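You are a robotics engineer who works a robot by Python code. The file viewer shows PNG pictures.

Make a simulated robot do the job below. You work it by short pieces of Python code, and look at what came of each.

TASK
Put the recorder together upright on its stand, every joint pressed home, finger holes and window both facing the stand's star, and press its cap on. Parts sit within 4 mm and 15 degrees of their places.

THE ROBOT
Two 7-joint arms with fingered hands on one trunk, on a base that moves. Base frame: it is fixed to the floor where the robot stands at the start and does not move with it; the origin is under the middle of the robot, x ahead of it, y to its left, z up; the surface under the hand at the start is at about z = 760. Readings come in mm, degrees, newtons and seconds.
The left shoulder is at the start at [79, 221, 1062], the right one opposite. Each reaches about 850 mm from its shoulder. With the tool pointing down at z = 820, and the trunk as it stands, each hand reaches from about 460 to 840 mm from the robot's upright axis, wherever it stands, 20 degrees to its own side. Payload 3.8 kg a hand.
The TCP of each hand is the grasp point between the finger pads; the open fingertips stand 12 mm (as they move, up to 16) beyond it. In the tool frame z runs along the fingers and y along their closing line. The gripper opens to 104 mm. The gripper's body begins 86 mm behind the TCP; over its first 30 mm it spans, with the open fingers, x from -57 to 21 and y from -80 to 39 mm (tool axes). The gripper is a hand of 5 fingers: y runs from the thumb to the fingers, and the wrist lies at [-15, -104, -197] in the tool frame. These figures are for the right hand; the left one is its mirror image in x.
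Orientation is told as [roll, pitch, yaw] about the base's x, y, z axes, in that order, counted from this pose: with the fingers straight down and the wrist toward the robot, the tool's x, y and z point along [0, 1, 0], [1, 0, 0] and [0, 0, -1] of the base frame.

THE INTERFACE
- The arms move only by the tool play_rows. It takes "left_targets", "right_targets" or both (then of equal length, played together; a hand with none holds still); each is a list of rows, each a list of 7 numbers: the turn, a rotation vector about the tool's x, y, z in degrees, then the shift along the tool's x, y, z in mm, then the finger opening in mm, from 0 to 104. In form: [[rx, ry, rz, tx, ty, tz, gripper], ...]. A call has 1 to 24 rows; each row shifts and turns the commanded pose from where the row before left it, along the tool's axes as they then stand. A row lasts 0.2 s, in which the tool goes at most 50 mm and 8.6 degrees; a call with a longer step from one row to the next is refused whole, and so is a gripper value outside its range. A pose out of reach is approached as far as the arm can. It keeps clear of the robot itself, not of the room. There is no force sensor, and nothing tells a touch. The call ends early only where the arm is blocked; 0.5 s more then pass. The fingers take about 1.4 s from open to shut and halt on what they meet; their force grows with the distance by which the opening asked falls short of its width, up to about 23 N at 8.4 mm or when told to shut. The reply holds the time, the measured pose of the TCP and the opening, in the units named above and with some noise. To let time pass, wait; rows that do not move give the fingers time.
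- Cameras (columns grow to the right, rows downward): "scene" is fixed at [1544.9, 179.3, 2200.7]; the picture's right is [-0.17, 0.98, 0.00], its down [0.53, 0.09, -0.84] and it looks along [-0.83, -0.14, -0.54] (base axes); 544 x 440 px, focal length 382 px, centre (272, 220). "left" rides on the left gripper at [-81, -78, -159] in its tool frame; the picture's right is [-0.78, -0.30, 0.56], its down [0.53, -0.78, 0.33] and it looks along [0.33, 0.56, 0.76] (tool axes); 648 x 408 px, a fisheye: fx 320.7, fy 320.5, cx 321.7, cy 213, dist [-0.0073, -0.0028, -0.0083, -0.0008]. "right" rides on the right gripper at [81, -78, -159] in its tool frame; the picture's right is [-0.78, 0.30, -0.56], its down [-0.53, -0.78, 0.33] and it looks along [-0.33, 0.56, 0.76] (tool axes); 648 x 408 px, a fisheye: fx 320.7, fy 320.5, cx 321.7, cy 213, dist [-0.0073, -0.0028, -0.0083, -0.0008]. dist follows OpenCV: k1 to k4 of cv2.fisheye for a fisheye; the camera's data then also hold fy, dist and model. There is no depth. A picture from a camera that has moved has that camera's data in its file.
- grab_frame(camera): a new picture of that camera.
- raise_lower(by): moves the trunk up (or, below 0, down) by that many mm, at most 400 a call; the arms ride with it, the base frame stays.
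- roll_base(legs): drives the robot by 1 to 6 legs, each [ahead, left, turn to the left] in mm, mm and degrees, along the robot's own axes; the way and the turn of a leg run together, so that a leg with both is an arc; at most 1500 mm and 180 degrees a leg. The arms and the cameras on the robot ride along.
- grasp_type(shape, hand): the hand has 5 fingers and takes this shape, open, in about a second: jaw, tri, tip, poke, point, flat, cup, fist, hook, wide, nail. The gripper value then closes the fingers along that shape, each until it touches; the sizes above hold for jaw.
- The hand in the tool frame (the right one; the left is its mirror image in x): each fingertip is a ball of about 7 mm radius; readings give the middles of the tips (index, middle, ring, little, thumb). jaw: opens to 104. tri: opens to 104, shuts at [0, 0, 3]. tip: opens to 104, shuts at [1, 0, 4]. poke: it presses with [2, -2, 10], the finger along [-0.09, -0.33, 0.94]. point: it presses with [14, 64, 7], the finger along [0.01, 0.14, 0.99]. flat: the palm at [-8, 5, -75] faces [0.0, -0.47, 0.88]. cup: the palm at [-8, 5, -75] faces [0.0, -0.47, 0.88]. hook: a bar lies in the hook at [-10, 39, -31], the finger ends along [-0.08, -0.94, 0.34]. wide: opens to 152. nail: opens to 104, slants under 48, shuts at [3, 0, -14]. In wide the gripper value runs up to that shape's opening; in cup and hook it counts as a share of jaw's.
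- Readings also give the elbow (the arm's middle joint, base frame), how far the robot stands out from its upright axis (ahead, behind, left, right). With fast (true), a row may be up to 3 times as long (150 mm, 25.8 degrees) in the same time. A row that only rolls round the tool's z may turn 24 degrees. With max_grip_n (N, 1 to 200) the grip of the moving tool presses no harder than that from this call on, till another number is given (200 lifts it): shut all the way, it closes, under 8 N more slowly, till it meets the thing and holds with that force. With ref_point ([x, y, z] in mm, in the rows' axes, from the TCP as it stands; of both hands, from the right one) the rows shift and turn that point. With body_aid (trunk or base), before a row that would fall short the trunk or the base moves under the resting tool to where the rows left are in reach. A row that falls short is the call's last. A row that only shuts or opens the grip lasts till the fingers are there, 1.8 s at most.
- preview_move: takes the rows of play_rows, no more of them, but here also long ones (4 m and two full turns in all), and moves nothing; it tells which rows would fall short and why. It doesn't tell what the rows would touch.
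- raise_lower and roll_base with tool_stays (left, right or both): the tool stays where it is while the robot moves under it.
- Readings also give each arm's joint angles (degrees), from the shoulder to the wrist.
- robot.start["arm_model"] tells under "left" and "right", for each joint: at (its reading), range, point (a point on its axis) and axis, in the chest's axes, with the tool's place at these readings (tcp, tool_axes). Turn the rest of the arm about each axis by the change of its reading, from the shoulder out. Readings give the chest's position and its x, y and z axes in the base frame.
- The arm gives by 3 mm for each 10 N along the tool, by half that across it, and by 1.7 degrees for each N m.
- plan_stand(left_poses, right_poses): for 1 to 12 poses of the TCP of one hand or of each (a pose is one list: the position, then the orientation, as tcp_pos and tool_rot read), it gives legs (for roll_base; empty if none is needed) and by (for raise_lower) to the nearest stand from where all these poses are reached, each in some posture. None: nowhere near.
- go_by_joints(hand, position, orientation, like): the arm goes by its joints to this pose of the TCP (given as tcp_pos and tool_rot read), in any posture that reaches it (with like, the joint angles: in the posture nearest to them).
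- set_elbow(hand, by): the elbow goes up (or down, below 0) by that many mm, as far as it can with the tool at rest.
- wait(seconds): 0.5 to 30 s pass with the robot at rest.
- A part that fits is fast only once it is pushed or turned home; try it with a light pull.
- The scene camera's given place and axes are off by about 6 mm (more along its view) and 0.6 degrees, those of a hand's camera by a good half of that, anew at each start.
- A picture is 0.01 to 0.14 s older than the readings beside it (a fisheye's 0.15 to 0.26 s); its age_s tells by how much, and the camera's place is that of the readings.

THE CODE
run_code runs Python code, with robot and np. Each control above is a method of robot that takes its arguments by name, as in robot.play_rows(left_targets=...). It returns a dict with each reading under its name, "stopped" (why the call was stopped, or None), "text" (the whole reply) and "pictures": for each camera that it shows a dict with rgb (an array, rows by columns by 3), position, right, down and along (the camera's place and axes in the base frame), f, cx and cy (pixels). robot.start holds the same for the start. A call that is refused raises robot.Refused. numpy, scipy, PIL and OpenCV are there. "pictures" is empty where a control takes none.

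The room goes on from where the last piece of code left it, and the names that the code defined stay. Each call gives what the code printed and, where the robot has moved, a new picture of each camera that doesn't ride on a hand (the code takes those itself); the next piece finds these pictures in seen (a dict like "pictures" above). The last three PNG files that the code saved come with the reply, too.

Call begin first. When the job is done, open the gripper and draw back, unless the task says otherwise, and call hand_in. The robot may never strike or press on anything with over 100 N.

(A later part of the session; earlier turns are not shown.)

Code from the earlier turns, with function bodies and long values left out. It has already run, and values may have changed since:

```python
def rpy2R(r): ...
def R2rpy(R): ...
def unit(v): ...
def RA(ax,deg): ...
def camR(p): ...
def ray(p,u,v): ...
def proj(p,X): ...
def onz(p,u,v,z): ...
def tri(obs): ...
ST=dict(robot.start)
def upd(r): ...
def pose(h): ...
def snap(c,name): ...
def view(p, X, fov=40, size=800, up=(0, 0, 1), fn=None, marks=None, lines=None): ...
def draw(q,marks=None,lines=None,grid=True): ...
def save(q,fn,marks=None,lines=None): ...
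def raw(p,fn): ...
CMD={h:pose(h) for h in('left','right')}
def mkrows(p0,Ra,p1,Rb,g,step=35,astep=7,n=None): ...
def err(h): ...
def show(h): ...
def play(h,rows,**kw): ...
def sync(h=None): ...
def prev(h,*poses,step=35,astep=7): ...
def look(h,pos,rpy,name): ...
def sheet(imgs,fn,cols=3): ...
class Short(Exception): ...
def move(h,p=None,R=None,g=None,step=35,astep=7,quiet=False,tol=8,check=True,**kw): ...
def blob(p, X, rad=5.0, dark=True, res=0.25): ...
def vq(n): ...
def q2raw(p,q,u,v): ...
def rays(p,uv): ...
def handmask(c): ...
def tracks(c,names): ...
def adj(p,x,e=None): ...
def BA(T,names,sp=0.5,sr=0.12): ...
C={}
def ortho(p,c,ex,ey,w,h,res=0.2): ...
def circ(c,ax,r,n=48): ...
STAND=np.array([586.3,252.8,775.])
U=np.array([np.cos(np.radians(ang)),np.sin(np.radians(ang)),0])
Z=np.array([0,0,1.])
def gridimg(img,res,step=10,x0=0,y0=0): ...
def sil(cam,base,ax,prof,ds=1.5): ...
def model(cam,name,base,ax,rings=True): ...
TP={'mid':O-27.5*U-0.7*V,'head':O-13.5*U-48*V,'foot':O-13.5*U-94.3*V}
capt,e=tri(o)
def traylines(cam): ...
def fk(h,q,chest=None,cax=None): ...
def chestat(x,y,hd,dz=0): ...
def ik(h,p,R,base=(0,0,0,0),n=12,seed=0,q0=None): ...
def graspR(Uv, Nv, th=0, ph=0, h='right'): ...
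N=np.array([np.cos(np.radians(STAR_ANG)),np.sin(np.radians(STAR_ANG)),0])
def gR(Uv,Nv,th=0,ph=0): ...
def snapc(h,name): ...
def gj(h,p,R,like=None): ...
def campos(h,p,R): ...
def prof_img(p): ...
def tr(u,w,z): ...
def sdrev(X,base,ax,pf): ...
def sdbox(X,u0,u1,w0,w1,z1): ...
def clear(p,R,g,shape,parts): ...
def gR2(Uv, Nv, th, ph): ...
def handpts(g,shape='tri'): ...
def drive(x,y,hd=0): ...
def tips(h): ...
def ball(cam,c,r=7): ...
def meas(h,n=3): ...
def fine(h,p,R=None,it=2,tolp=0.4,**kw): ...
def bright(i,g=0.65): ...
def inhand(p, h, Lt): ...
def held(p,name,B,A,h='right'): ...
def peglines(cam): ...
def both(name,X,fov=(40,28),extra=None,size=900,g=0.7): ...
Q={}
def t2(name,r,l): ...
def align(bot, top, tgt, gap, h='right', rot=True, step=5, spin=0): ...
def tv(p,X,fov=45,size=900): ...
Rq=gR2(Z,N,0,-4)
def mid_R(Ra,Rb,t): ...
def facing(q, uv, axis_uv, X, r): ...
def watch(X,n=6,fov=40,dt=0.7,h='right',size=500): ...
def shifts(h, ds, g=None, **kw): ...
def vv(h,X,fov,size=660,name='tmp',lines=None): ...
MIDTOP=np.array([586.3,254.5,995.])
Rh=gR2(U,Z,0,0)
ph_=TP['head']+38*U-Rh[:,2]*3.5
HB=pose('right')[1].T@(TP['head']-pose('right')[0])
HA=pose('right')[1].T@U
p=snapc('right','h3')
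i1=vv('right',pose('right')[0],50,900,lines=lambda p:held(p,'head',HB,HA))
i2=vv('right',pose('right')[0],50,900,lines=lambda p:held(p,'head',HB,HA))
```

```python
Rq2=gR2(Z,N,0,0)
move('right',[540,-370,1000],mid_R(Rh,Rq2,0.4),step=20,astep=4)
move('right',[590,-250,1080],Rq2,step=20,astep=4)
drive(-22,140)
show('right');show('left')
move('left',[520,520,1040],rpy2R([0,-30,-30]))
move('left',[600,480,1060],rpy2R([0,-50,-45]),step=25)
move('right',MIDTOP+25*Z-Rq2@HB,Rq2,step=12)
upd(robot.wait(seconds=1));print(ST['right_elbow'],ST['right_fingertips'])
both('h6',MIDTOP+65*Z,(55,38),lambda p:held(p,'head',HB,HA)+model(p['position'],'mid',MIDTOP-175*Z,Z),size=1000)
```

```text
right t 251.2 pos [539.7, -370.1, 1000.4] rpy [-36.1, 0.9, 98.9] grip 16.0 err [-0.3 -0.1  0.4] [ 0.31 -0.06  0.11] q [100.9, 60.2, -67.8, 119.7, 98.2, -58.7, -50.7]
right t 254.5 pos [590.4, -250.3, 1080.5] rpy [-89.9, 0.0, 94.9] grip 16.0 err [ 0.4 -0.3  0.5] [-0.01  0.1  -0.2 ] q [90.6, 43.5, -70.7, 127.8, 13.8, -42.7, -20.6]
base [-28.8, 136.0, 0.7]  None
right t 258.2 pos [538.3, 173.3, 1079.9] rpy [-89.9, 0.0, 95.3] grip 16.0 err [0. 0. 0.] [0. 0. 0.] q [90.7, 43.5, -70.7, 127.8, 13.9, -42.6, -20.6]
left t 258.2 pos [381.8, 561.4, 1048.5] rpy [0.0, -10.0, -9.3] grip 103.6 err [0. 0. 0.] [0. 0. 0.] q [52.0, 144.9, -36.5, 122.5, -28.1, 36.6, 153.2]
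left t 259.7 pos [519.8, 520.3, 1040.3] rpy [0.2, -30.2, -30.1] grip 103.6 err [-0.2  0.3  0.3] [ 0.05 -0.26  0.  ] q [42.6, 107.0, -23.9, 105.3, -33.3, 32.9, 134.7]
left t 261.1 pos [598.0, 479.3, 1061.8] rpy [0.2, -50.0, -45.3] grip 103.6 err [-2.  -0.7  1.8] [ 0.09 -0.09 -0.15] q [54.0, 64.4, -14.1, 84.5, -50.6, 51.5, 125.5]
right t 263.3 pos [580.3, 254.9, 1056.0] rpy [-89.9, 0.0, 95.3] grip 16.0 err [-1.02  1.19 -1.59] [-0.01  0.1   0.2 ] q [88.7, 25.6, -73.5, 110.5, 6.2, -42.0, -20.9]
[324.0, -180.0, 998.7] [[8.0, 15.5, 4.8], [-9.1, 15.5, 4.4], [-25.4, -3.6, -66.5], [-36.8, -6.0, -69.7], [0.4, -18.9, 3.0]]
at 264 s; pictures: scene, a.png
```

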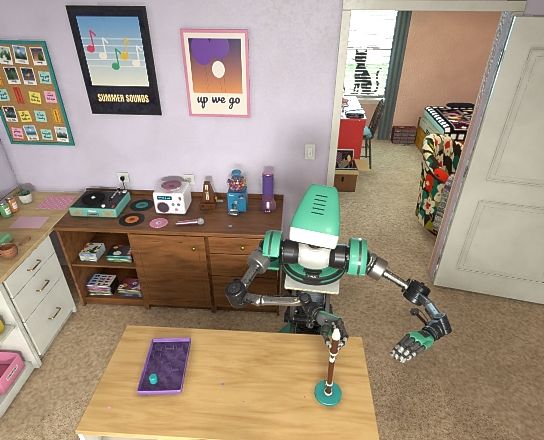

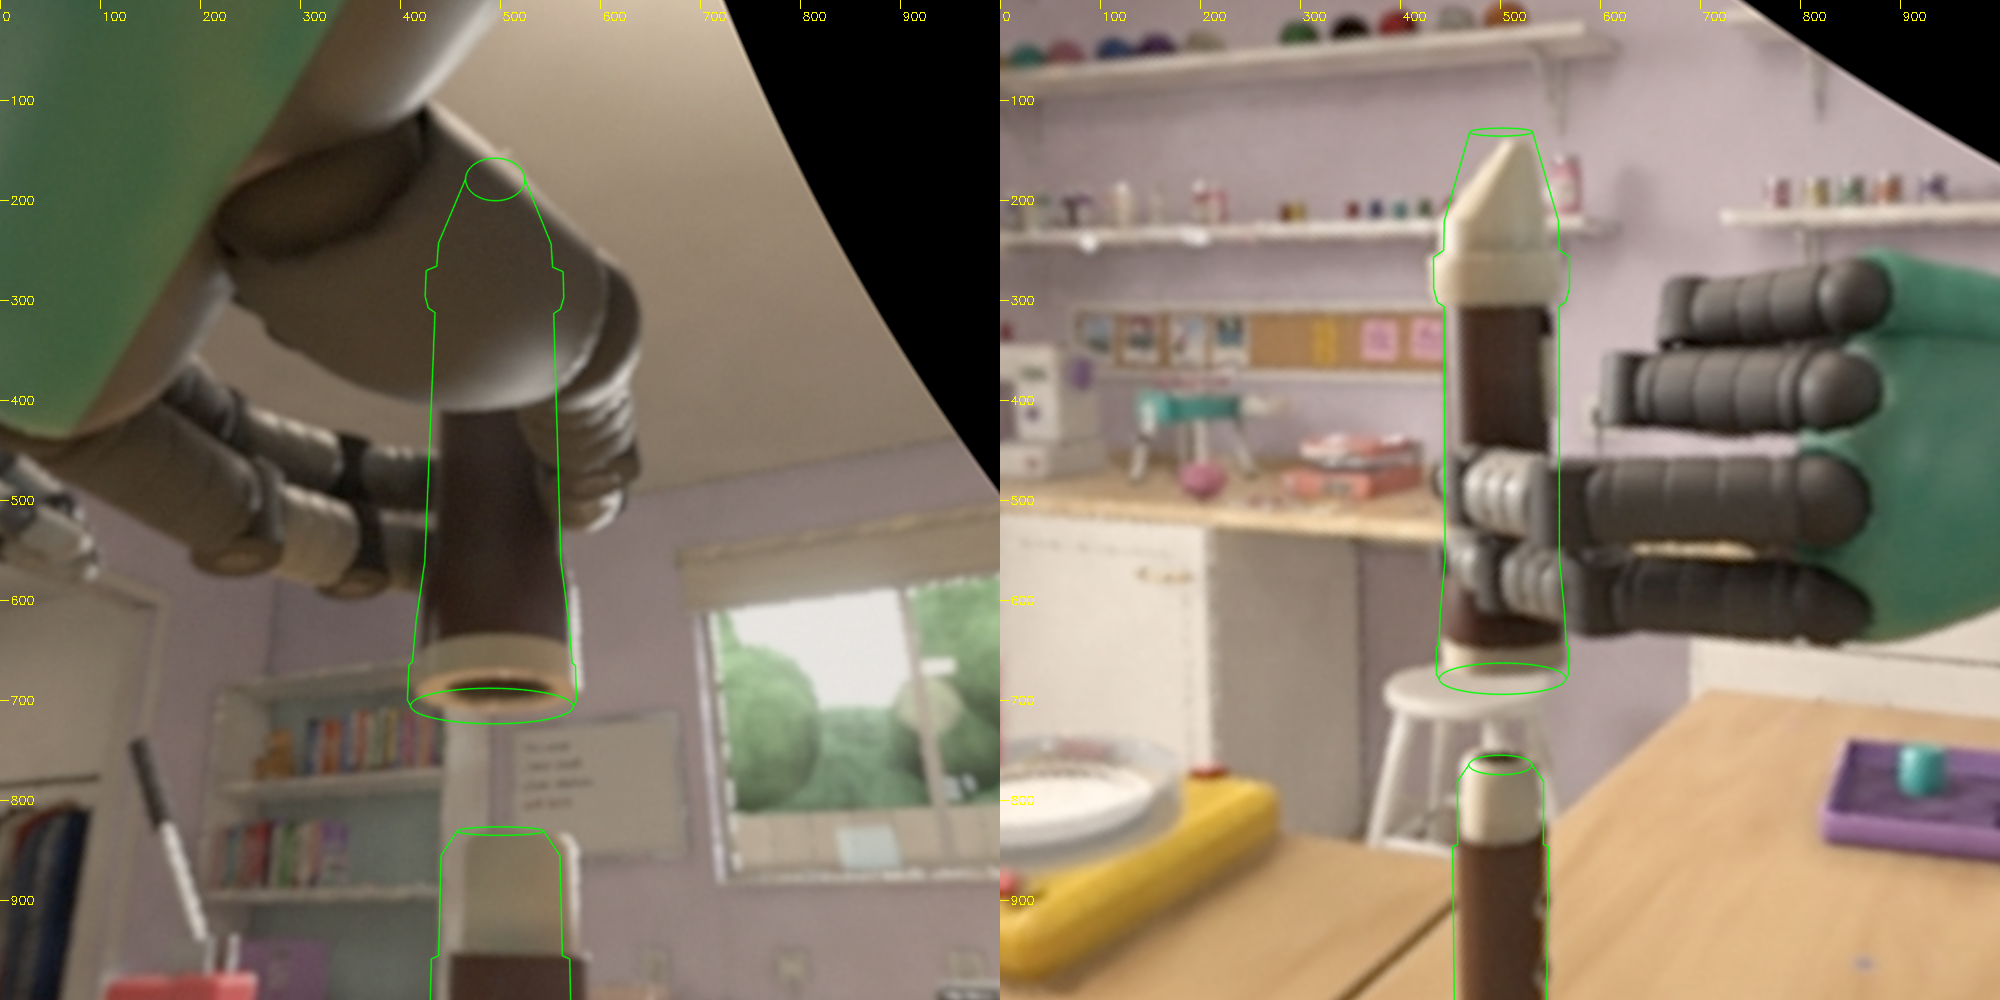

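```python
move('left',[590,420,1150],rpy2R([0,-48,-28]),step=20)
upd(robot.wait(seconds=0.7))
i1=vv('left',MIDTOP+105*Z,24,1000,'h7l',lines=None)
print(C['h7l']['position'])
q=view(C['h6l'],MIDTOP+105*Z,18,1000,up=Z);q['rgb']=bright(q['rgb']);Q['h6z']=q
sheet([i1,draw(q)],'a.png',2)
```

```text
left t 267.2 pos [589.1, 420.0, 1152.0] rpy [0.0, -48.4, -28.0] grip 103.6 err [-0.9  0.   2. ] [-0.19 -0.35  0.  ] q [66.3, 14.0, 20.0, 105.8, -130.1, 87.2, 159.1]
[ 401.68  429.09 1197.33]
at 268 s; pictures: scene, a.png
```

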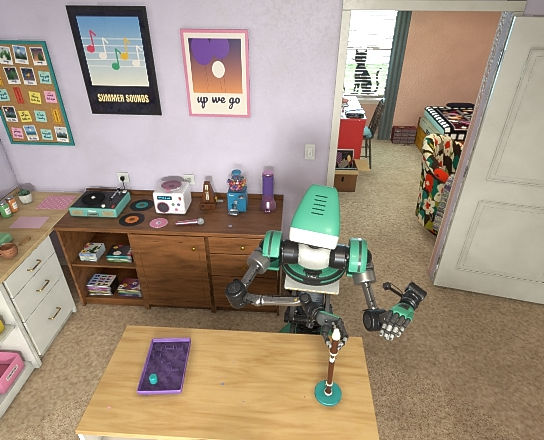

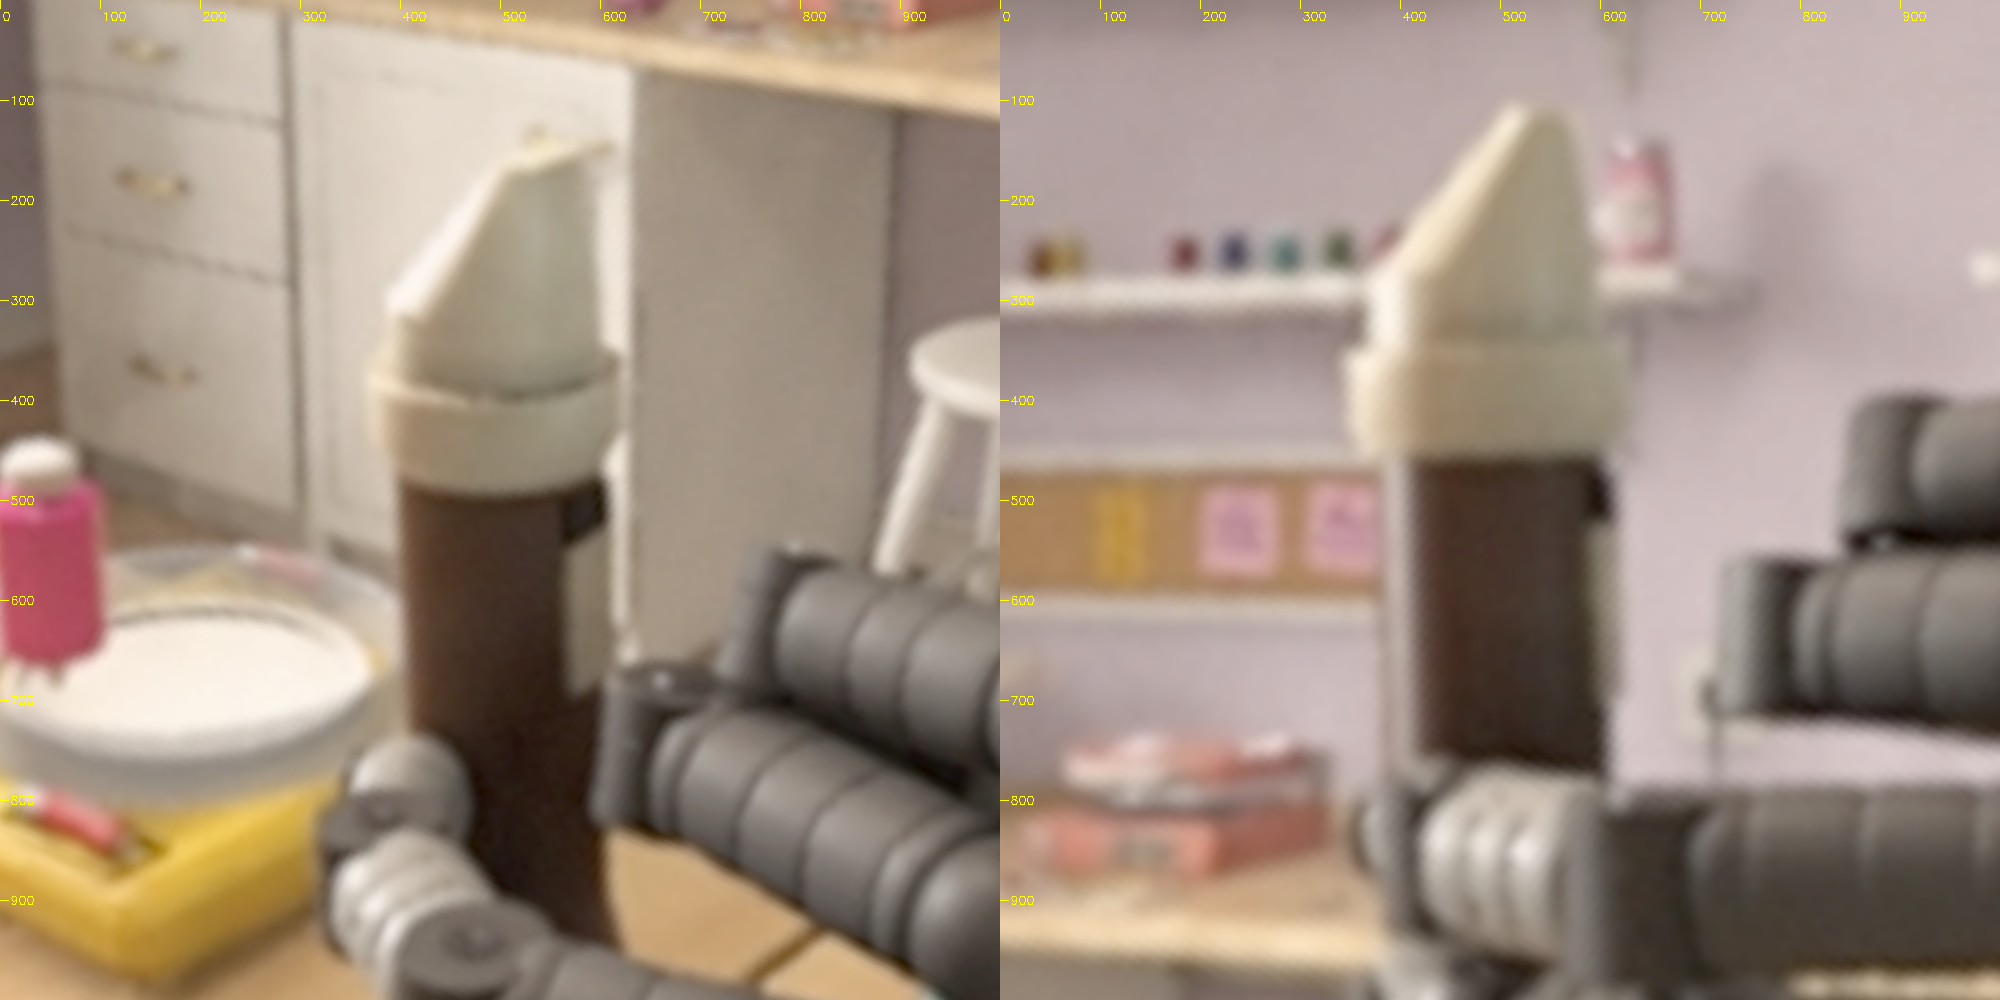

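```python
move('left',[600,480,1060],rpy2R([0,-50,-45]),step=25)
move('left',[600,470,1000],rpy2R([0,-50,-45]),step=25)
bot,e1=t2('h6',(498,690),(1501,668));top,e2=t2('h6',(497,420),(1499,440));tg,e3=t2('h6',(514,833),(1502,760));print(bot,top,tg,e1,e2,e3)
align(bot,top,tg,10,rot=False,spin=-6)
upd(robot.wait(seconds=1.5))
both('h8',MIDTOP+25*Z,(36,26),size=1000)
```

```text
left t 269.5 pos [599.7, 480.9, 1061.3] rpy [-0.3, -50.4, -44.9] grip 103.6 err [-0.3  0.9  1.3] [-0.42 -0.15 -0.13] q [62.9, 17.8, 31.3, 84.7, -108.5, 92.8, 133.5]
left t 270.5 pos [599.5, 470.8, 1000.5] rpy [0.1, -50.0, -45.0] grip 103.6 err [-0.5  0.8  0.5] [ 0.05 -0.05  0.08] q [55.3, 14.3, 33.1, 87.1, -108.0, 90.9, 127.9]
[ 585.75  254.75 1020.98] [ 585.31  254.8  1075.68] [587.16 252.09 996.9 ] [array([-0.7,  3. ]), array([ 0.5, -2.3])] [array([-0.7,  9.4]), array([ 4.1, -7.5])] [array([ 0.6, -1.9]), array([-0.1,  1.4])]
tilt 0.46140880555369035 [-0.01  0.    1.  ] offset [-1.42  2.67 24.07]
right t 271.8 pos [583.2, 252.1, 1042.6] rpy [-89.8, -0.1, 88.9] grip 16.0 err [ 0.55  0.59 -0.92] [ 0.1  0.2 -0.2] q [86.1, 22.4, -73.5, 110.5, -0.1, -50.2, -18.9]
at 274 s; pictures: scene, a.png
```

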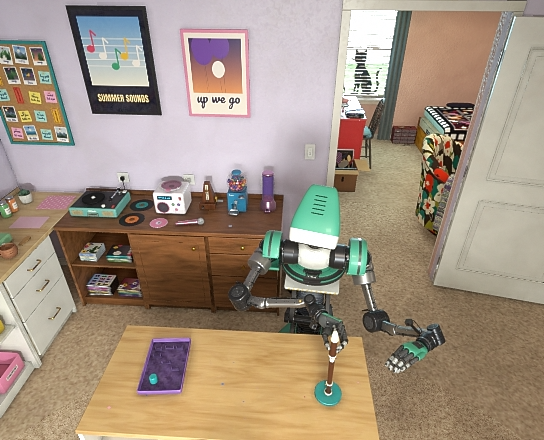

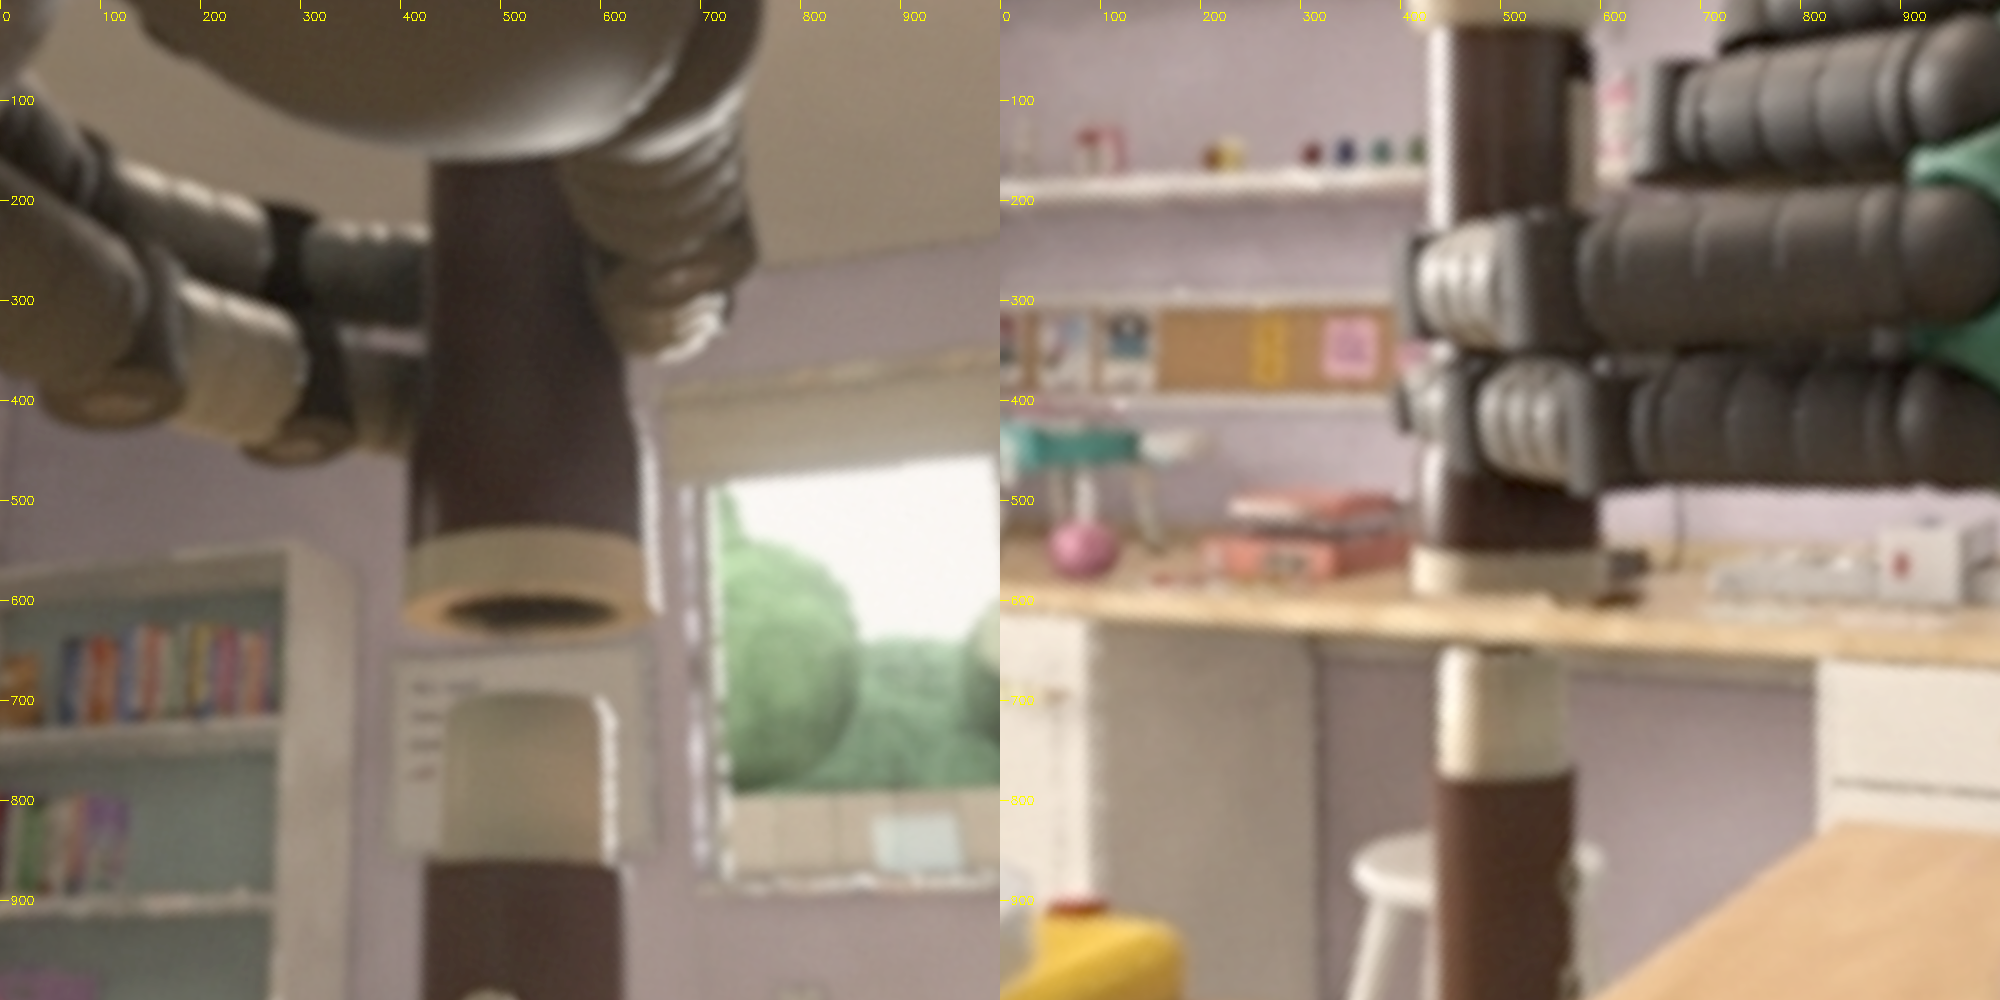

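```python
print(ST['left_elbow'],ST['right_elbow'])
bot,e1=t2('h8',(531,612),(1510,596));tg,e3=t2('h8',(527,700),(1505,651));print(bot,tg,e1,e3)
d=tg-bot;d[2]=0
shifts('right',[d+[0,0,-2],[0,0,-3],[0,0,-3],[0,0,-2.5],[0,0,-2.5],[0,0,-2]])
upd(robot.wait(seconds=0.6));show('right')
both('h9',MIDTOP+10*Z,(40,28),size=1000)
```

```text
[250.4, 446.9, 870.6] [322.4, -165.5, 983.0]
[ 586.6   250.76 1005.57] [587.25 251.49 996.34] [array([-0.5,  4.3]), array([ 0.8, -3.2])] [array([ 0.4, -2.8]), array([-0.4,  2. ])]
right t 275.2 pos [583.3, 252.1, 1029.7] rpy [-89.7, 0.0, 89.2] grip 16.4 err [-0.   -0.15  1.18] [0.  0.3 0.1] q [84.3, 22.3, -74.0, 110.1, -2.6, -49.4, -18.0]
right t 275.8 pos [583.3, 252.1, 1029.8] rpy [-90.0, 0.0, 89.1] grip 16.4 err [-0.   -0.15  1.28] [0. 0. 0.] q [84.3, 22.3, -74.0, 110.1, -2.6, -49.4, -18.1]
at 276 s; pictures: scene, a.png
```

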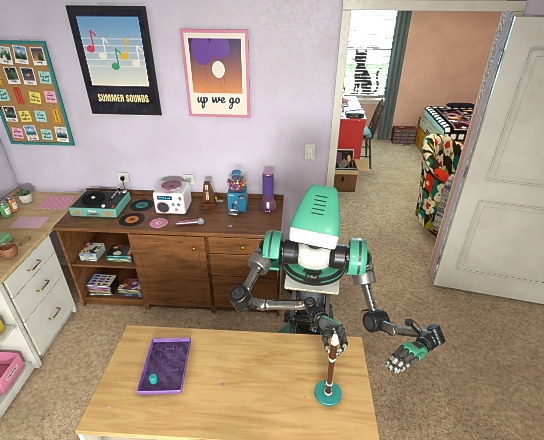

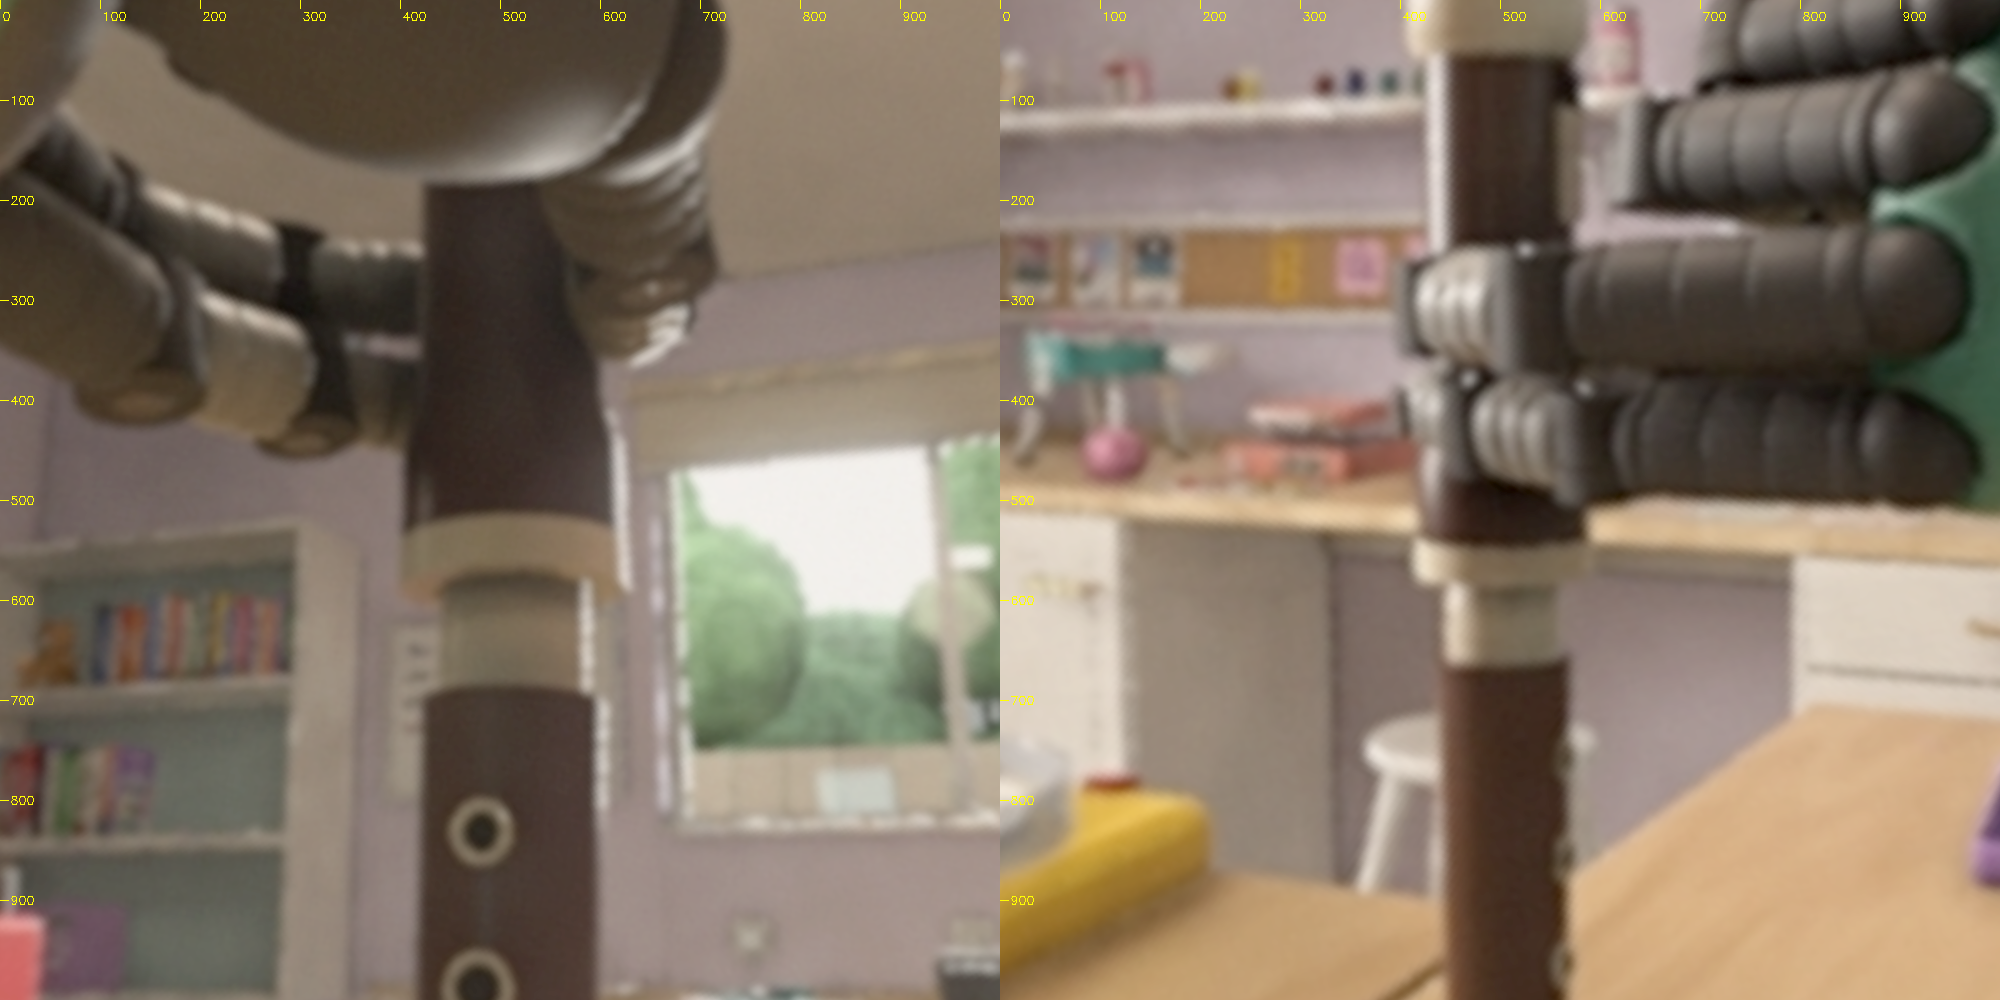

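```python
ims=[]
def press(n,dz,X,fov=36,lim=9.5,size=500,**kw):
    for i in range(n):
        shifts('right',[[0,0,-dz/2]]*2,**kw);upd(robot.wait(seconds=0.5));e=err('right');print('   ',e,ST['right_grip_width'])
        ims.append(vv('right',X,fov,size))
        if e[0][2]>lim: break
press(4,3,MIDTOP)
sheet(ims,'a.png',4)
```

```text
right t 276.7 pos [582.4, 253.1, 1025.7] rpy [-90.1, 0.1, 89.1] grip 16.4 err [-0.9   0.85  0.18] [-0.1 -0.1  0. ] q [84.4, 22.5, -74.9, 110.0, -3.5, -49.2, -17.0]
    (array([-0.9 ,  0.75,  0.08]), array([0., 0., 0.])) 16.4
right t 277.8 pos [581.4, 253.1, 1024.8] rpy [-90.2, 0.0, 89.1] grip 16.4 err [-1.9   0.85  2.28] [-0.  -0.2  0. ] q [84.1, 22.5, -74.9, 109.9, -4.0, -49.0, -16.8]
    (array([-1.9 ,  0.85,  2.28]), array([-0. , -0.2,  0. ])) 16.4
right t 278.9 pos [583.2, 253.5, 1021.7] rpy [-90.1, 0.0, 89.1] grip 16.5 err [-0.1   1.25  2.18] [-0.  -0.1  0. ] q [83.7, 22.5, -75.0, 109.9, -4.4, -48.9, -16.7]
    (array([-0.1 ,  1.15,  2.18]), array([-0. , -0.1,  0. ])) 16.5
right t 280.2 pos [583.1, 252.2, 1019.7] rpy [-90.2, -0.2, 89.0] grip 16.4 err [-0.2  -0.05  3.18] [ 0.2 -0.2 -0.1] q [83.3, 22.5, -75.1, 109.9, -5.1, -48.8, -16.5]
    (array([-0.2 , -0.15,  3.08]), array([ 0.2, -0.2, -0.1])) 14.7
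at 281 s; pictures: scene, a.png
```

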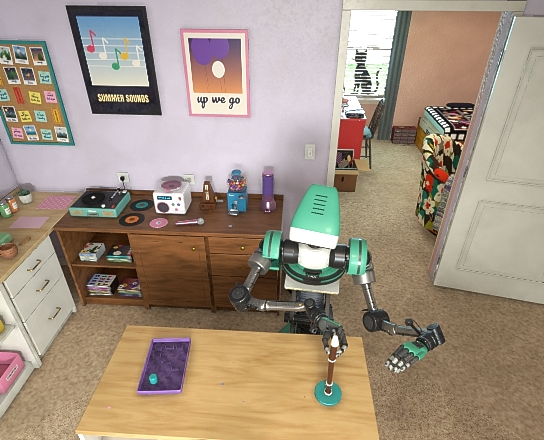

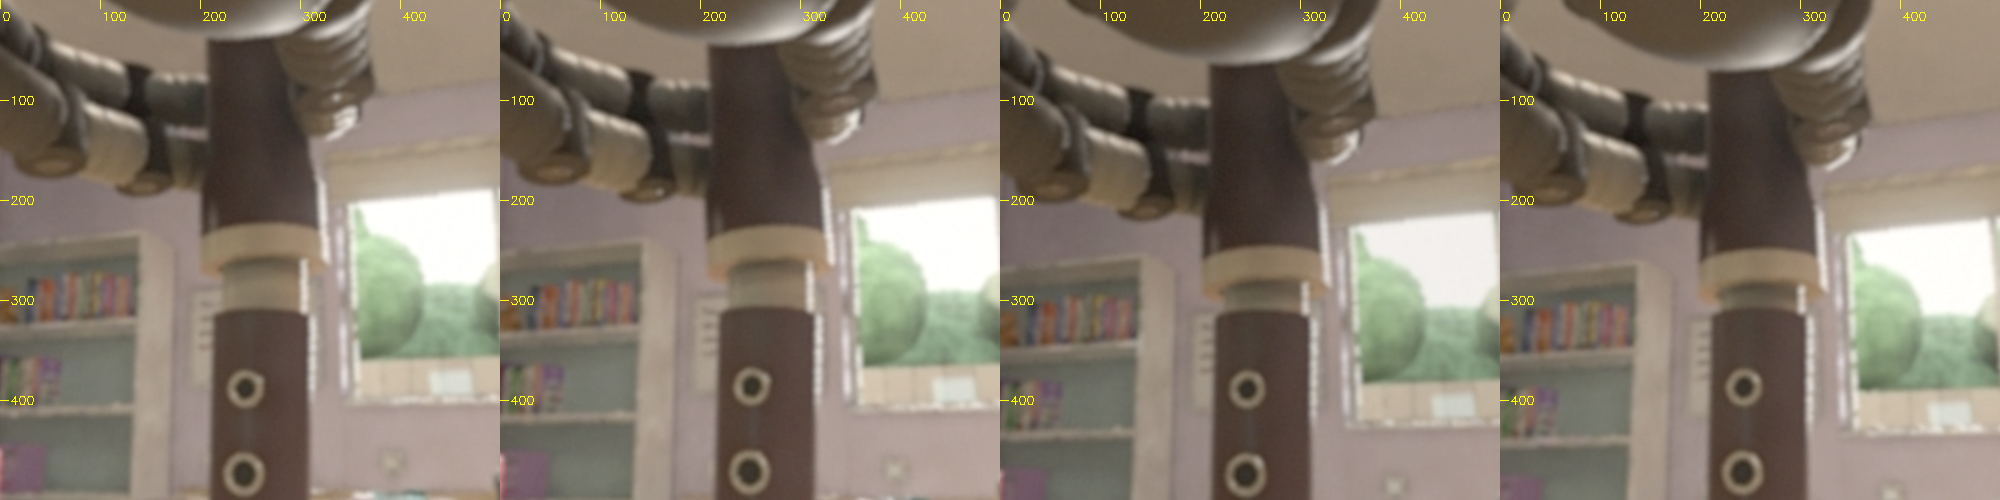

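```python
ims=[]
press(4,2,MIDTOP,max_grip_n=200,lim=8.5)
sheet(ims,'a.png',4)
```

```text
right t 281.5 pos [581.4, 252.2, 1019.0] rpy [-90.4, -0.2, 89.2] grip 13.9 err [-1.9  -0.05  4.48] [ 0.19 -0.4   0.1 ] q [83.1, 22.7, -75.0, 110.0, -5.5, -48.6, -16.3]
    (array([-1.5 ,  0.15,  4.48]), array([ 0.1, -0.3,  0.1])) 13.9
right t 282.5 pos [581.1, 252.5, 1018.5] rpy [-90.4, -0.1, 89.1] grip 13.9 err [-2.2   0.25  5.98] [ 0.09 -0.4  -0.  ] q [82.9, 22.6, -75.1, 110.0, -5.7, -48.6, -16.3]
    (array([-2.1 ,  0.45,  6.58]), array([ 0.09, -0.4 , -0.  ])) 13.9
right t 283.6 pos [581.2, 253.1, 1018.7] rpy [-90.6, -0.2, 89.3] grip 13.9 err [-2.1   0.85  8.18] [ 0.19 -0.6   0.2 ] q [82.7, 22.5, -75.1, 109.9, -6.1, -48.4, -16.2]
    (array([-2.2 ,  0.95,  8.08]), array([ 0.29, -0.6 ,  0.2 ])) 13.8
right t 284.9 pos [582.8, 254.3, 1014.2] rpy [-90.5, -0.2, 89.3] grip 13.9 err [-0.5   2.05  5.68] [ 0.19 -0.5   0.2 ] q [82.4, 22.4, -75.2, 109.6, -6.5, -48.3, -16.0]
    (array([-0.6 ,  2.05,  5.78]), array([ 0.19, -0.5 ,  0.2 ])) 13.8
at 285 s; pictures: scene, a.png
```

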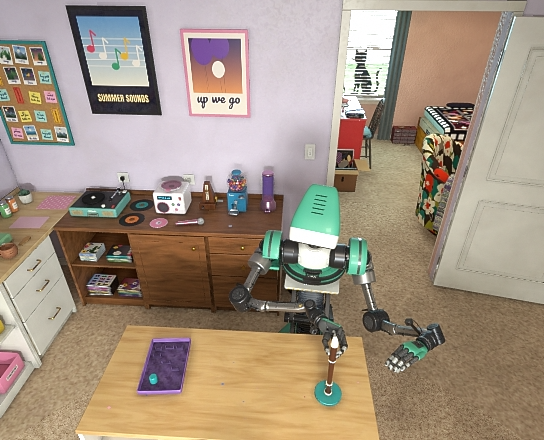

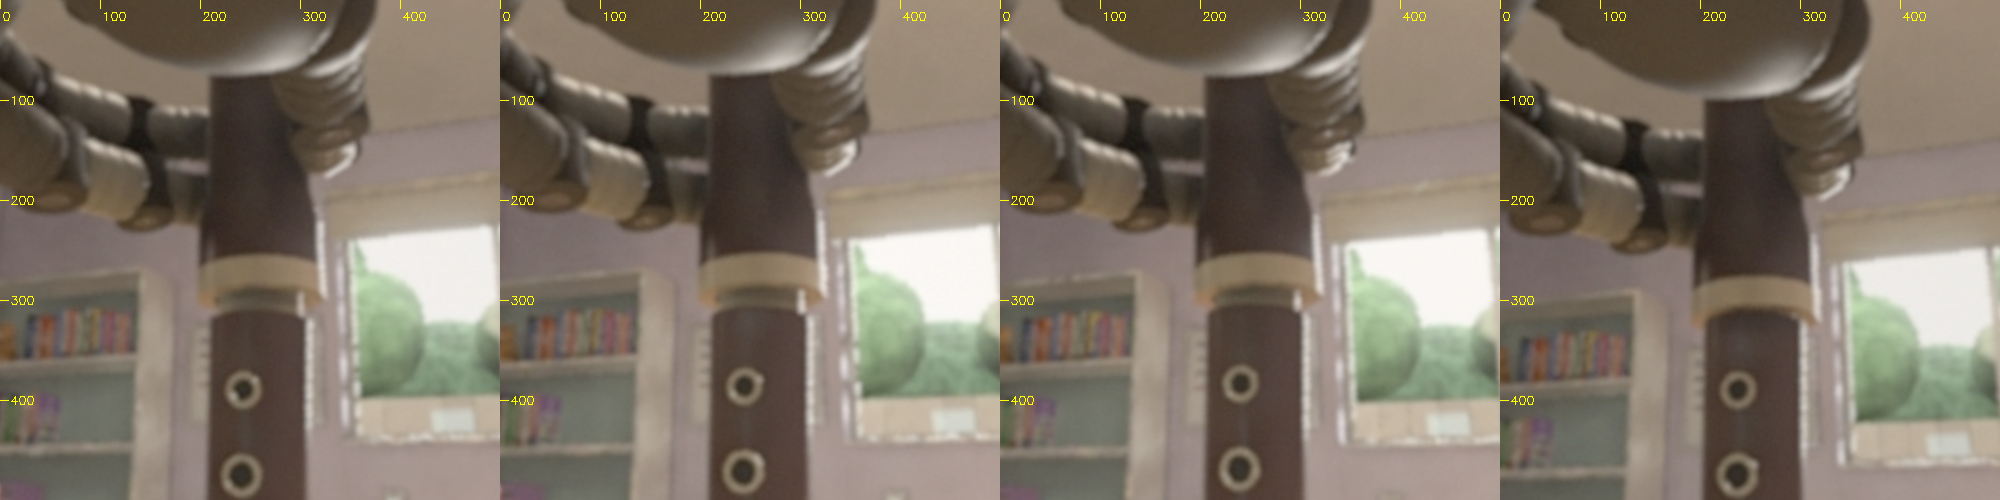

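```python
shifts('right',[[0,0,2],[0,0,2],[0,0,2]]);upd(robot.wait(seconds=0.5));show('right')
ims=[vv('left',STAND+165*Z,62,1000),vv('left',STAND+20*Z,16,1000)]
shifts('right',[[0,0,1.5],[0,0,1.5],[0,0,1.5]]);upd(robot.wait(seconds=0.6));show('right')
ims+=[vv('left',STAND+165*Z,62,1000),vv('left',STAND+20*Z,16,1000)]
sheet(ims,'a.png',2)
```

```text
right t 286.3 pos [582.4, 252.6, 1016.7] rpy [-89.9, 0.1, 89.1] grip 13.8 err [-0.9   0.35  2.18] [-0.1  0.1 -0. ] q [82.9, 22.7, -75.1, 110.0, -5.3, -48.7, -16.5]
right t 286.8 pos [582.4, 252.4, 1016.6] rpy [-89.9, 0.1, 89.1] grip 13.9 err [-0.9   0.15  2.08] [-0.1  0.1 -0. ] q [82.9, 22.7, -75.1, 109.9, -5.2, -48.7, -16.6]
right t 287.6 pos [583.0, 252.0, 1018.3] rpy [-89.9, 0.0, 89.1] grip 13.9 err [-0.3  -0.25 -0.72] [0.  0.1 0. ] q [83.3, 22.7, -75.0, 109.9, -4.5, -48.8, -16.9]
right t 288.2 pos [582.9, 252.1, 1018.8] rpy [-89.9, 0.1, 89.0] grip 13.9 err [-0.4  -0.15 -0.22] [-0.1  0.1 -0.1] q [83.3, 22.7, -74.9, 109.9, -4.5, -48.8, -16.8]
at 288 s; pictures: scene, a.png
```

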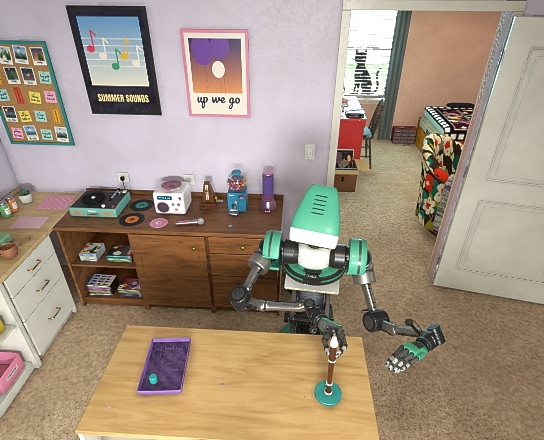

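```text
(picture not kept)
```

```python
shifts('right',[[0,0,-1.2],[0,0,-1.2],[0,0,-1.2]]);upd(robot.wait(seconds=0.5));show('right')
move('right',g=46);upd(robot.wait(seconds=0.5))
zt=CMD['right'][1][:,2];hz=unit([zt[0],zt[1],0])
move('right',CMD['right'][0]-45*hz,step=6)
move('right',[520,290,1090],gR2(Z,N,0,-15),step=15)
upd(robot.wait(seconds=1))
ims=[vv('right',STAND+185*Z,80,1000,'k1r'),vv('right',STAND+255*Z,36,1000,'k1z')]
sheet(ims,'a.png',2);print(C['k1r']['position'])
```

```text
right t 289.2 pos [582.1, 252.7, 1014.9] rpy [-90.0, 0.0, 89.0] grip 13.9 err [-1.2   0.45 -0.52] [ 0.   0.  -0.1] q [82.9, 22.5, -75.0, 109.9, -5.3, -48.7, -16.6]
right t 289.7 pos [582.1, 252.6, 1014.7] rpy [-89.9, 0.0, 89.0] grip 13.8 err [-1.2   0.35 -0.72] [ 0.   0.1 -0.1] q [82.8, 22.5, -75.0, 109.9, -5.3, -48.7, -16.6]
right t 291.4 pos [582.2, 252.4, 1014.5] rpy [-89.9, 0.0, 89.0] grip 46.9 err [-1.1   0.15 -0.92] [ 0.   0.1 -0.1] q [82.8, 22.5, -75.0, 109.9, -5.3, -48.7, -16.6]
right t 293.8 pos [537.8, 251.9, 1015.0] rpy [-89.9, 0.0, 89.0] grip 46.7 err [-0.51 -1.06 -0.42] [ 0.   0.1 -0.1] q [80.7, 23.3, -75.4, 118.2, -7.1, -55.9, -17.0]
right t 295.5 pos [519.3, 289.1, 1088.5] rpy [-89.9, 0.0, 80.1] grip 46.7 err [-0.7 -0.9 -1.5] [0.02 0.1  0.  ] q [89.3, 7.2, -72.2, 111.8, -2.7, -75.2, -20.6]
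[ 354.9   243.92 1011.34]
at 296 s; pictures: scene, a.png
```

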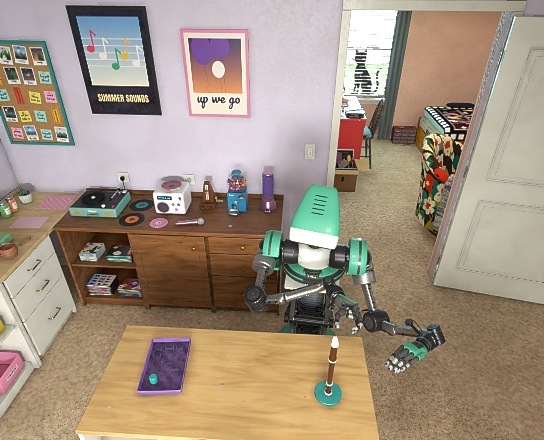

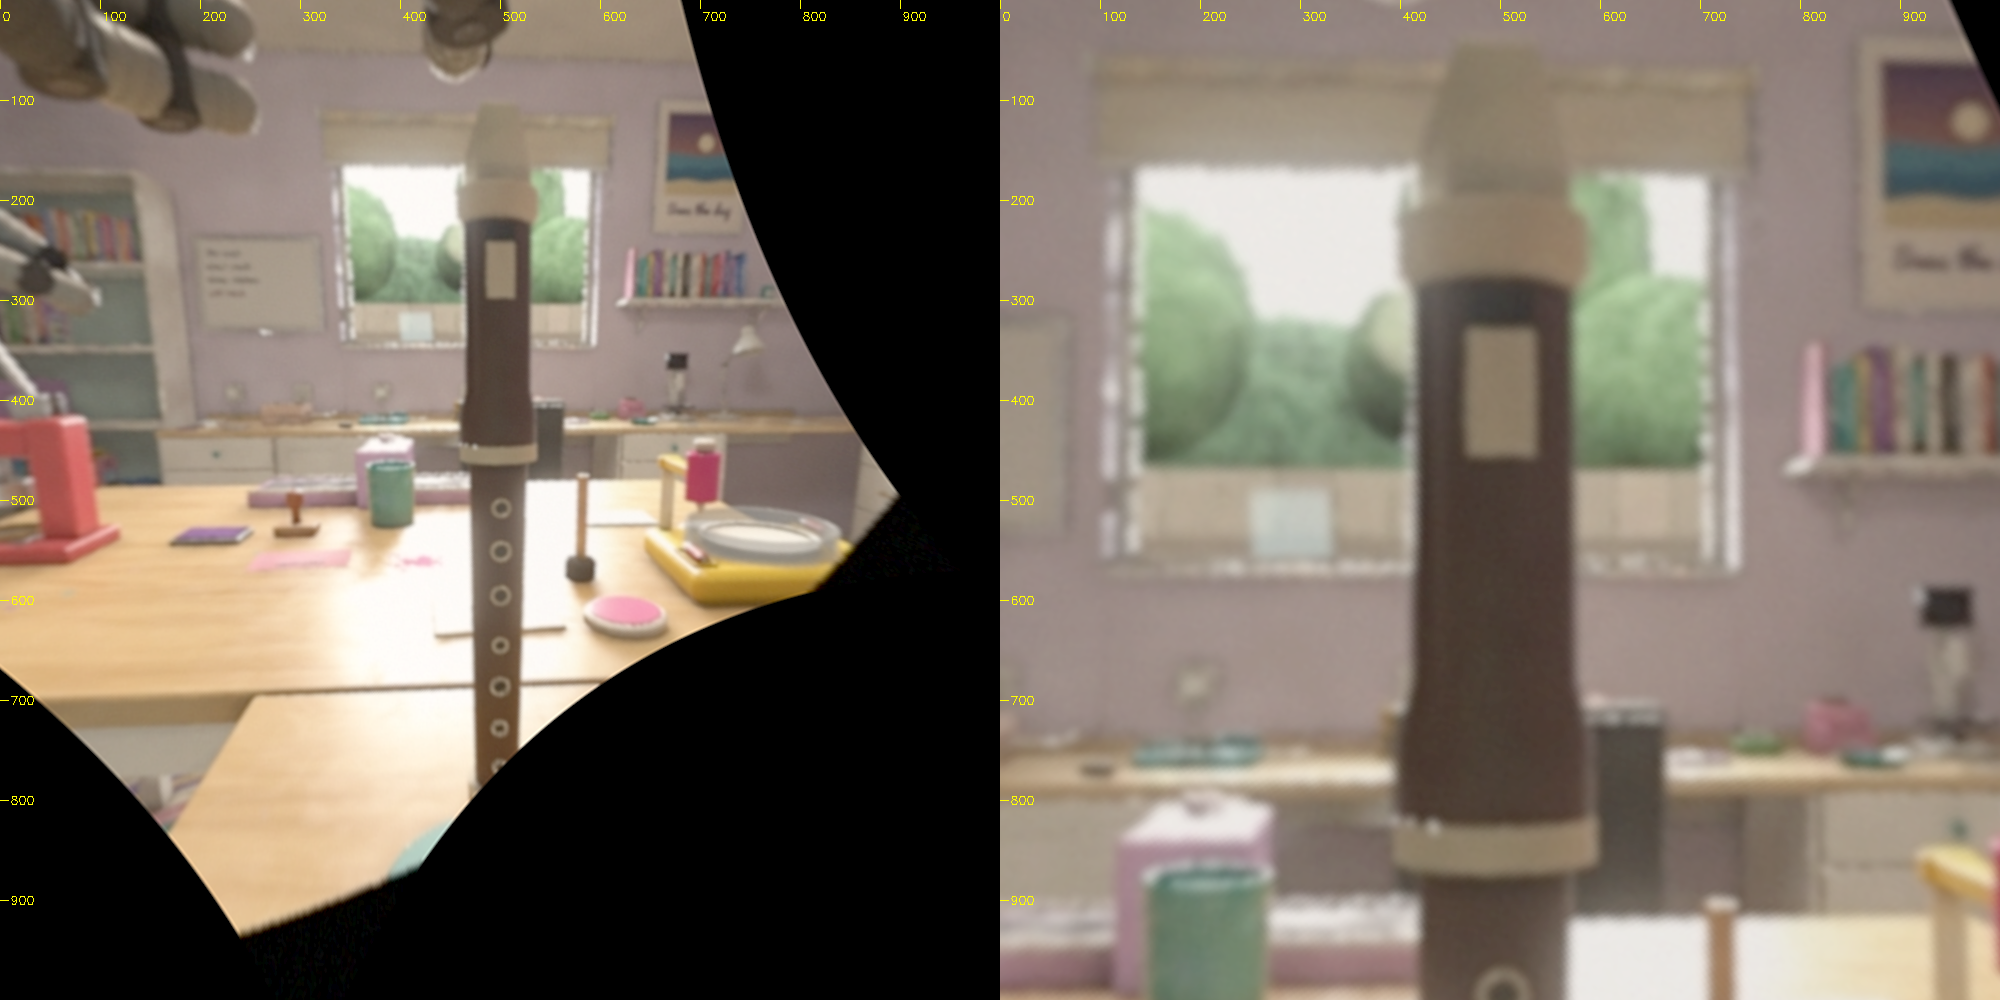

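```python
print(facing(Q['k1z'],(501.5,390),(495,390),MIDTOP,12.8),facing(Q['k1z'],(503,995),(494,995),MIDTOP,11.2))
move('right',[490,150,1060],Rq2,step=20)
move('left',[540,560,1060],rpy2R([0,-40,-40]),step=25)
r=upd(robot.set_elbow(hand='left',by=200));print(r['text'].split('time_s')[0],ST['left_elbow']);show('left')
move('left',[390,580,1070],rpy2R([0,-15,-15]))
print(ST['left_elbow'],tips('left'),ST['stands out'])
```

```text
186.56542794625375 188.88195830373976
right t 298.6 pos [489.5, 150.1, 1057.9] rpy [-90.3, 0.0, 95.0] grip 46.7 err [-0.5  0.1 -2.1] [ 0.03 -0.3  -0.1 ] q [79.4, 49.4, -64.6, 139.6, 9.6, -46.5, -22.0]
left t 300.2 pos [539.3, 559.5, 1061.2] rpy [0.0, -40.0, -39.7] grip 103.6 err [-0.7 -0.5  1.2] [0.  0.  0.3] q [60.3, 31.0, 33.2, 86.9, -106.4, 100.5, 139.2]
 [74.8, 653.6, 1063.3]
left t 302.9 pos [541.3, 561.0, 1061.1] rpy [0.0, -40.0, -39.7] grip 103.6 err [1.3 1.  1.1] [0.  0.  0.3] q [17.2, 88.5, 11.6, 86.8, -32.6, 51.6, 120.9]
left t 305.5 pos [389.4, 582.8, 1072.1] rpy [0.0, -15.3, -15.2] grip 103.6 err [-0.6  2.8  2.1] [-0.08 -0.29 -0.2 ] q [-65.9, 69.0, 113.5, 115.9, -70.8, 69.2, 172.4]
[-33.8, 638.6, 1062.5] [[ 442.21  561.92 1084.84]
 [ 448.27  577.37 1083.57]
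 [ 453.09  595.13 1088.13]
 [ 448.43  611.84 1105.82]
 [ 335.45  597.46 1055.15]] [533.0, 326.0, 562.0, 486.0]
at 305 s; pictures: scene
```

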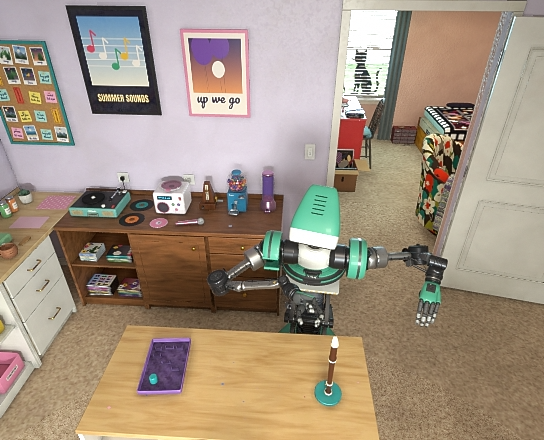

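```python
drive(22,-290)
Rc=rpy2R([0,0,50])
move('right',[600,-380,1000],mid_R(Rq2,Rc,0.5))
move('right',[capt[0],capt[1],900],Rc,g=48)
upd(robot.wait(seconds=0.5))
capl=lambda p:model(p['position'],'cap',capt-28*Z,Z)
i1=vv('right',capt-10*Z,24,900,'c1',capl)
move('right',[capt[0]-30,capt[1],835],Rc,step=15)
upd(robot.wait(seconds=0.5))
i2=vv('right',capt-10*Z,30,900,'c2',capl)
sheet([i1,i2],'a.png',2)
```

```text
base [23.1, -288.9, -0.1]  None
right t 311.0 pos [599.3, -380.7, 999.8] rpy [-44.7, -9.6, 72.3] grip 46.7 err [-0.7 -0.7 -0.2] [ 0.24  0.23 -0.2 ] q [85.7, 53.9, -57.4, 122.9, 55.7, -57.3, -14.4]
right t 313.1 pos [654.1, -469.4, 899.9] rpy [0.3, 0.1, 50.3] grip 47.8 err [ 1.3  -0.21 -0.1 ] [0.12 0.29 0.3 ] q [86.2, 45.3, -57.6, 83.0, 86.4, -72.2, -18.6]
right t 315.0 pos [622.5, -470.1, 834.9] rpy [0.1, 0.0, 50.3] grip 47.8 err [-0.3  -0.91 -0.1 ] [0.06 0.08 0.3 ] q [77.8, 51.4, -59.7, 92.2, 84.3, -63.8, -16.8]
at 315 s; pictures: scene, a.png
```

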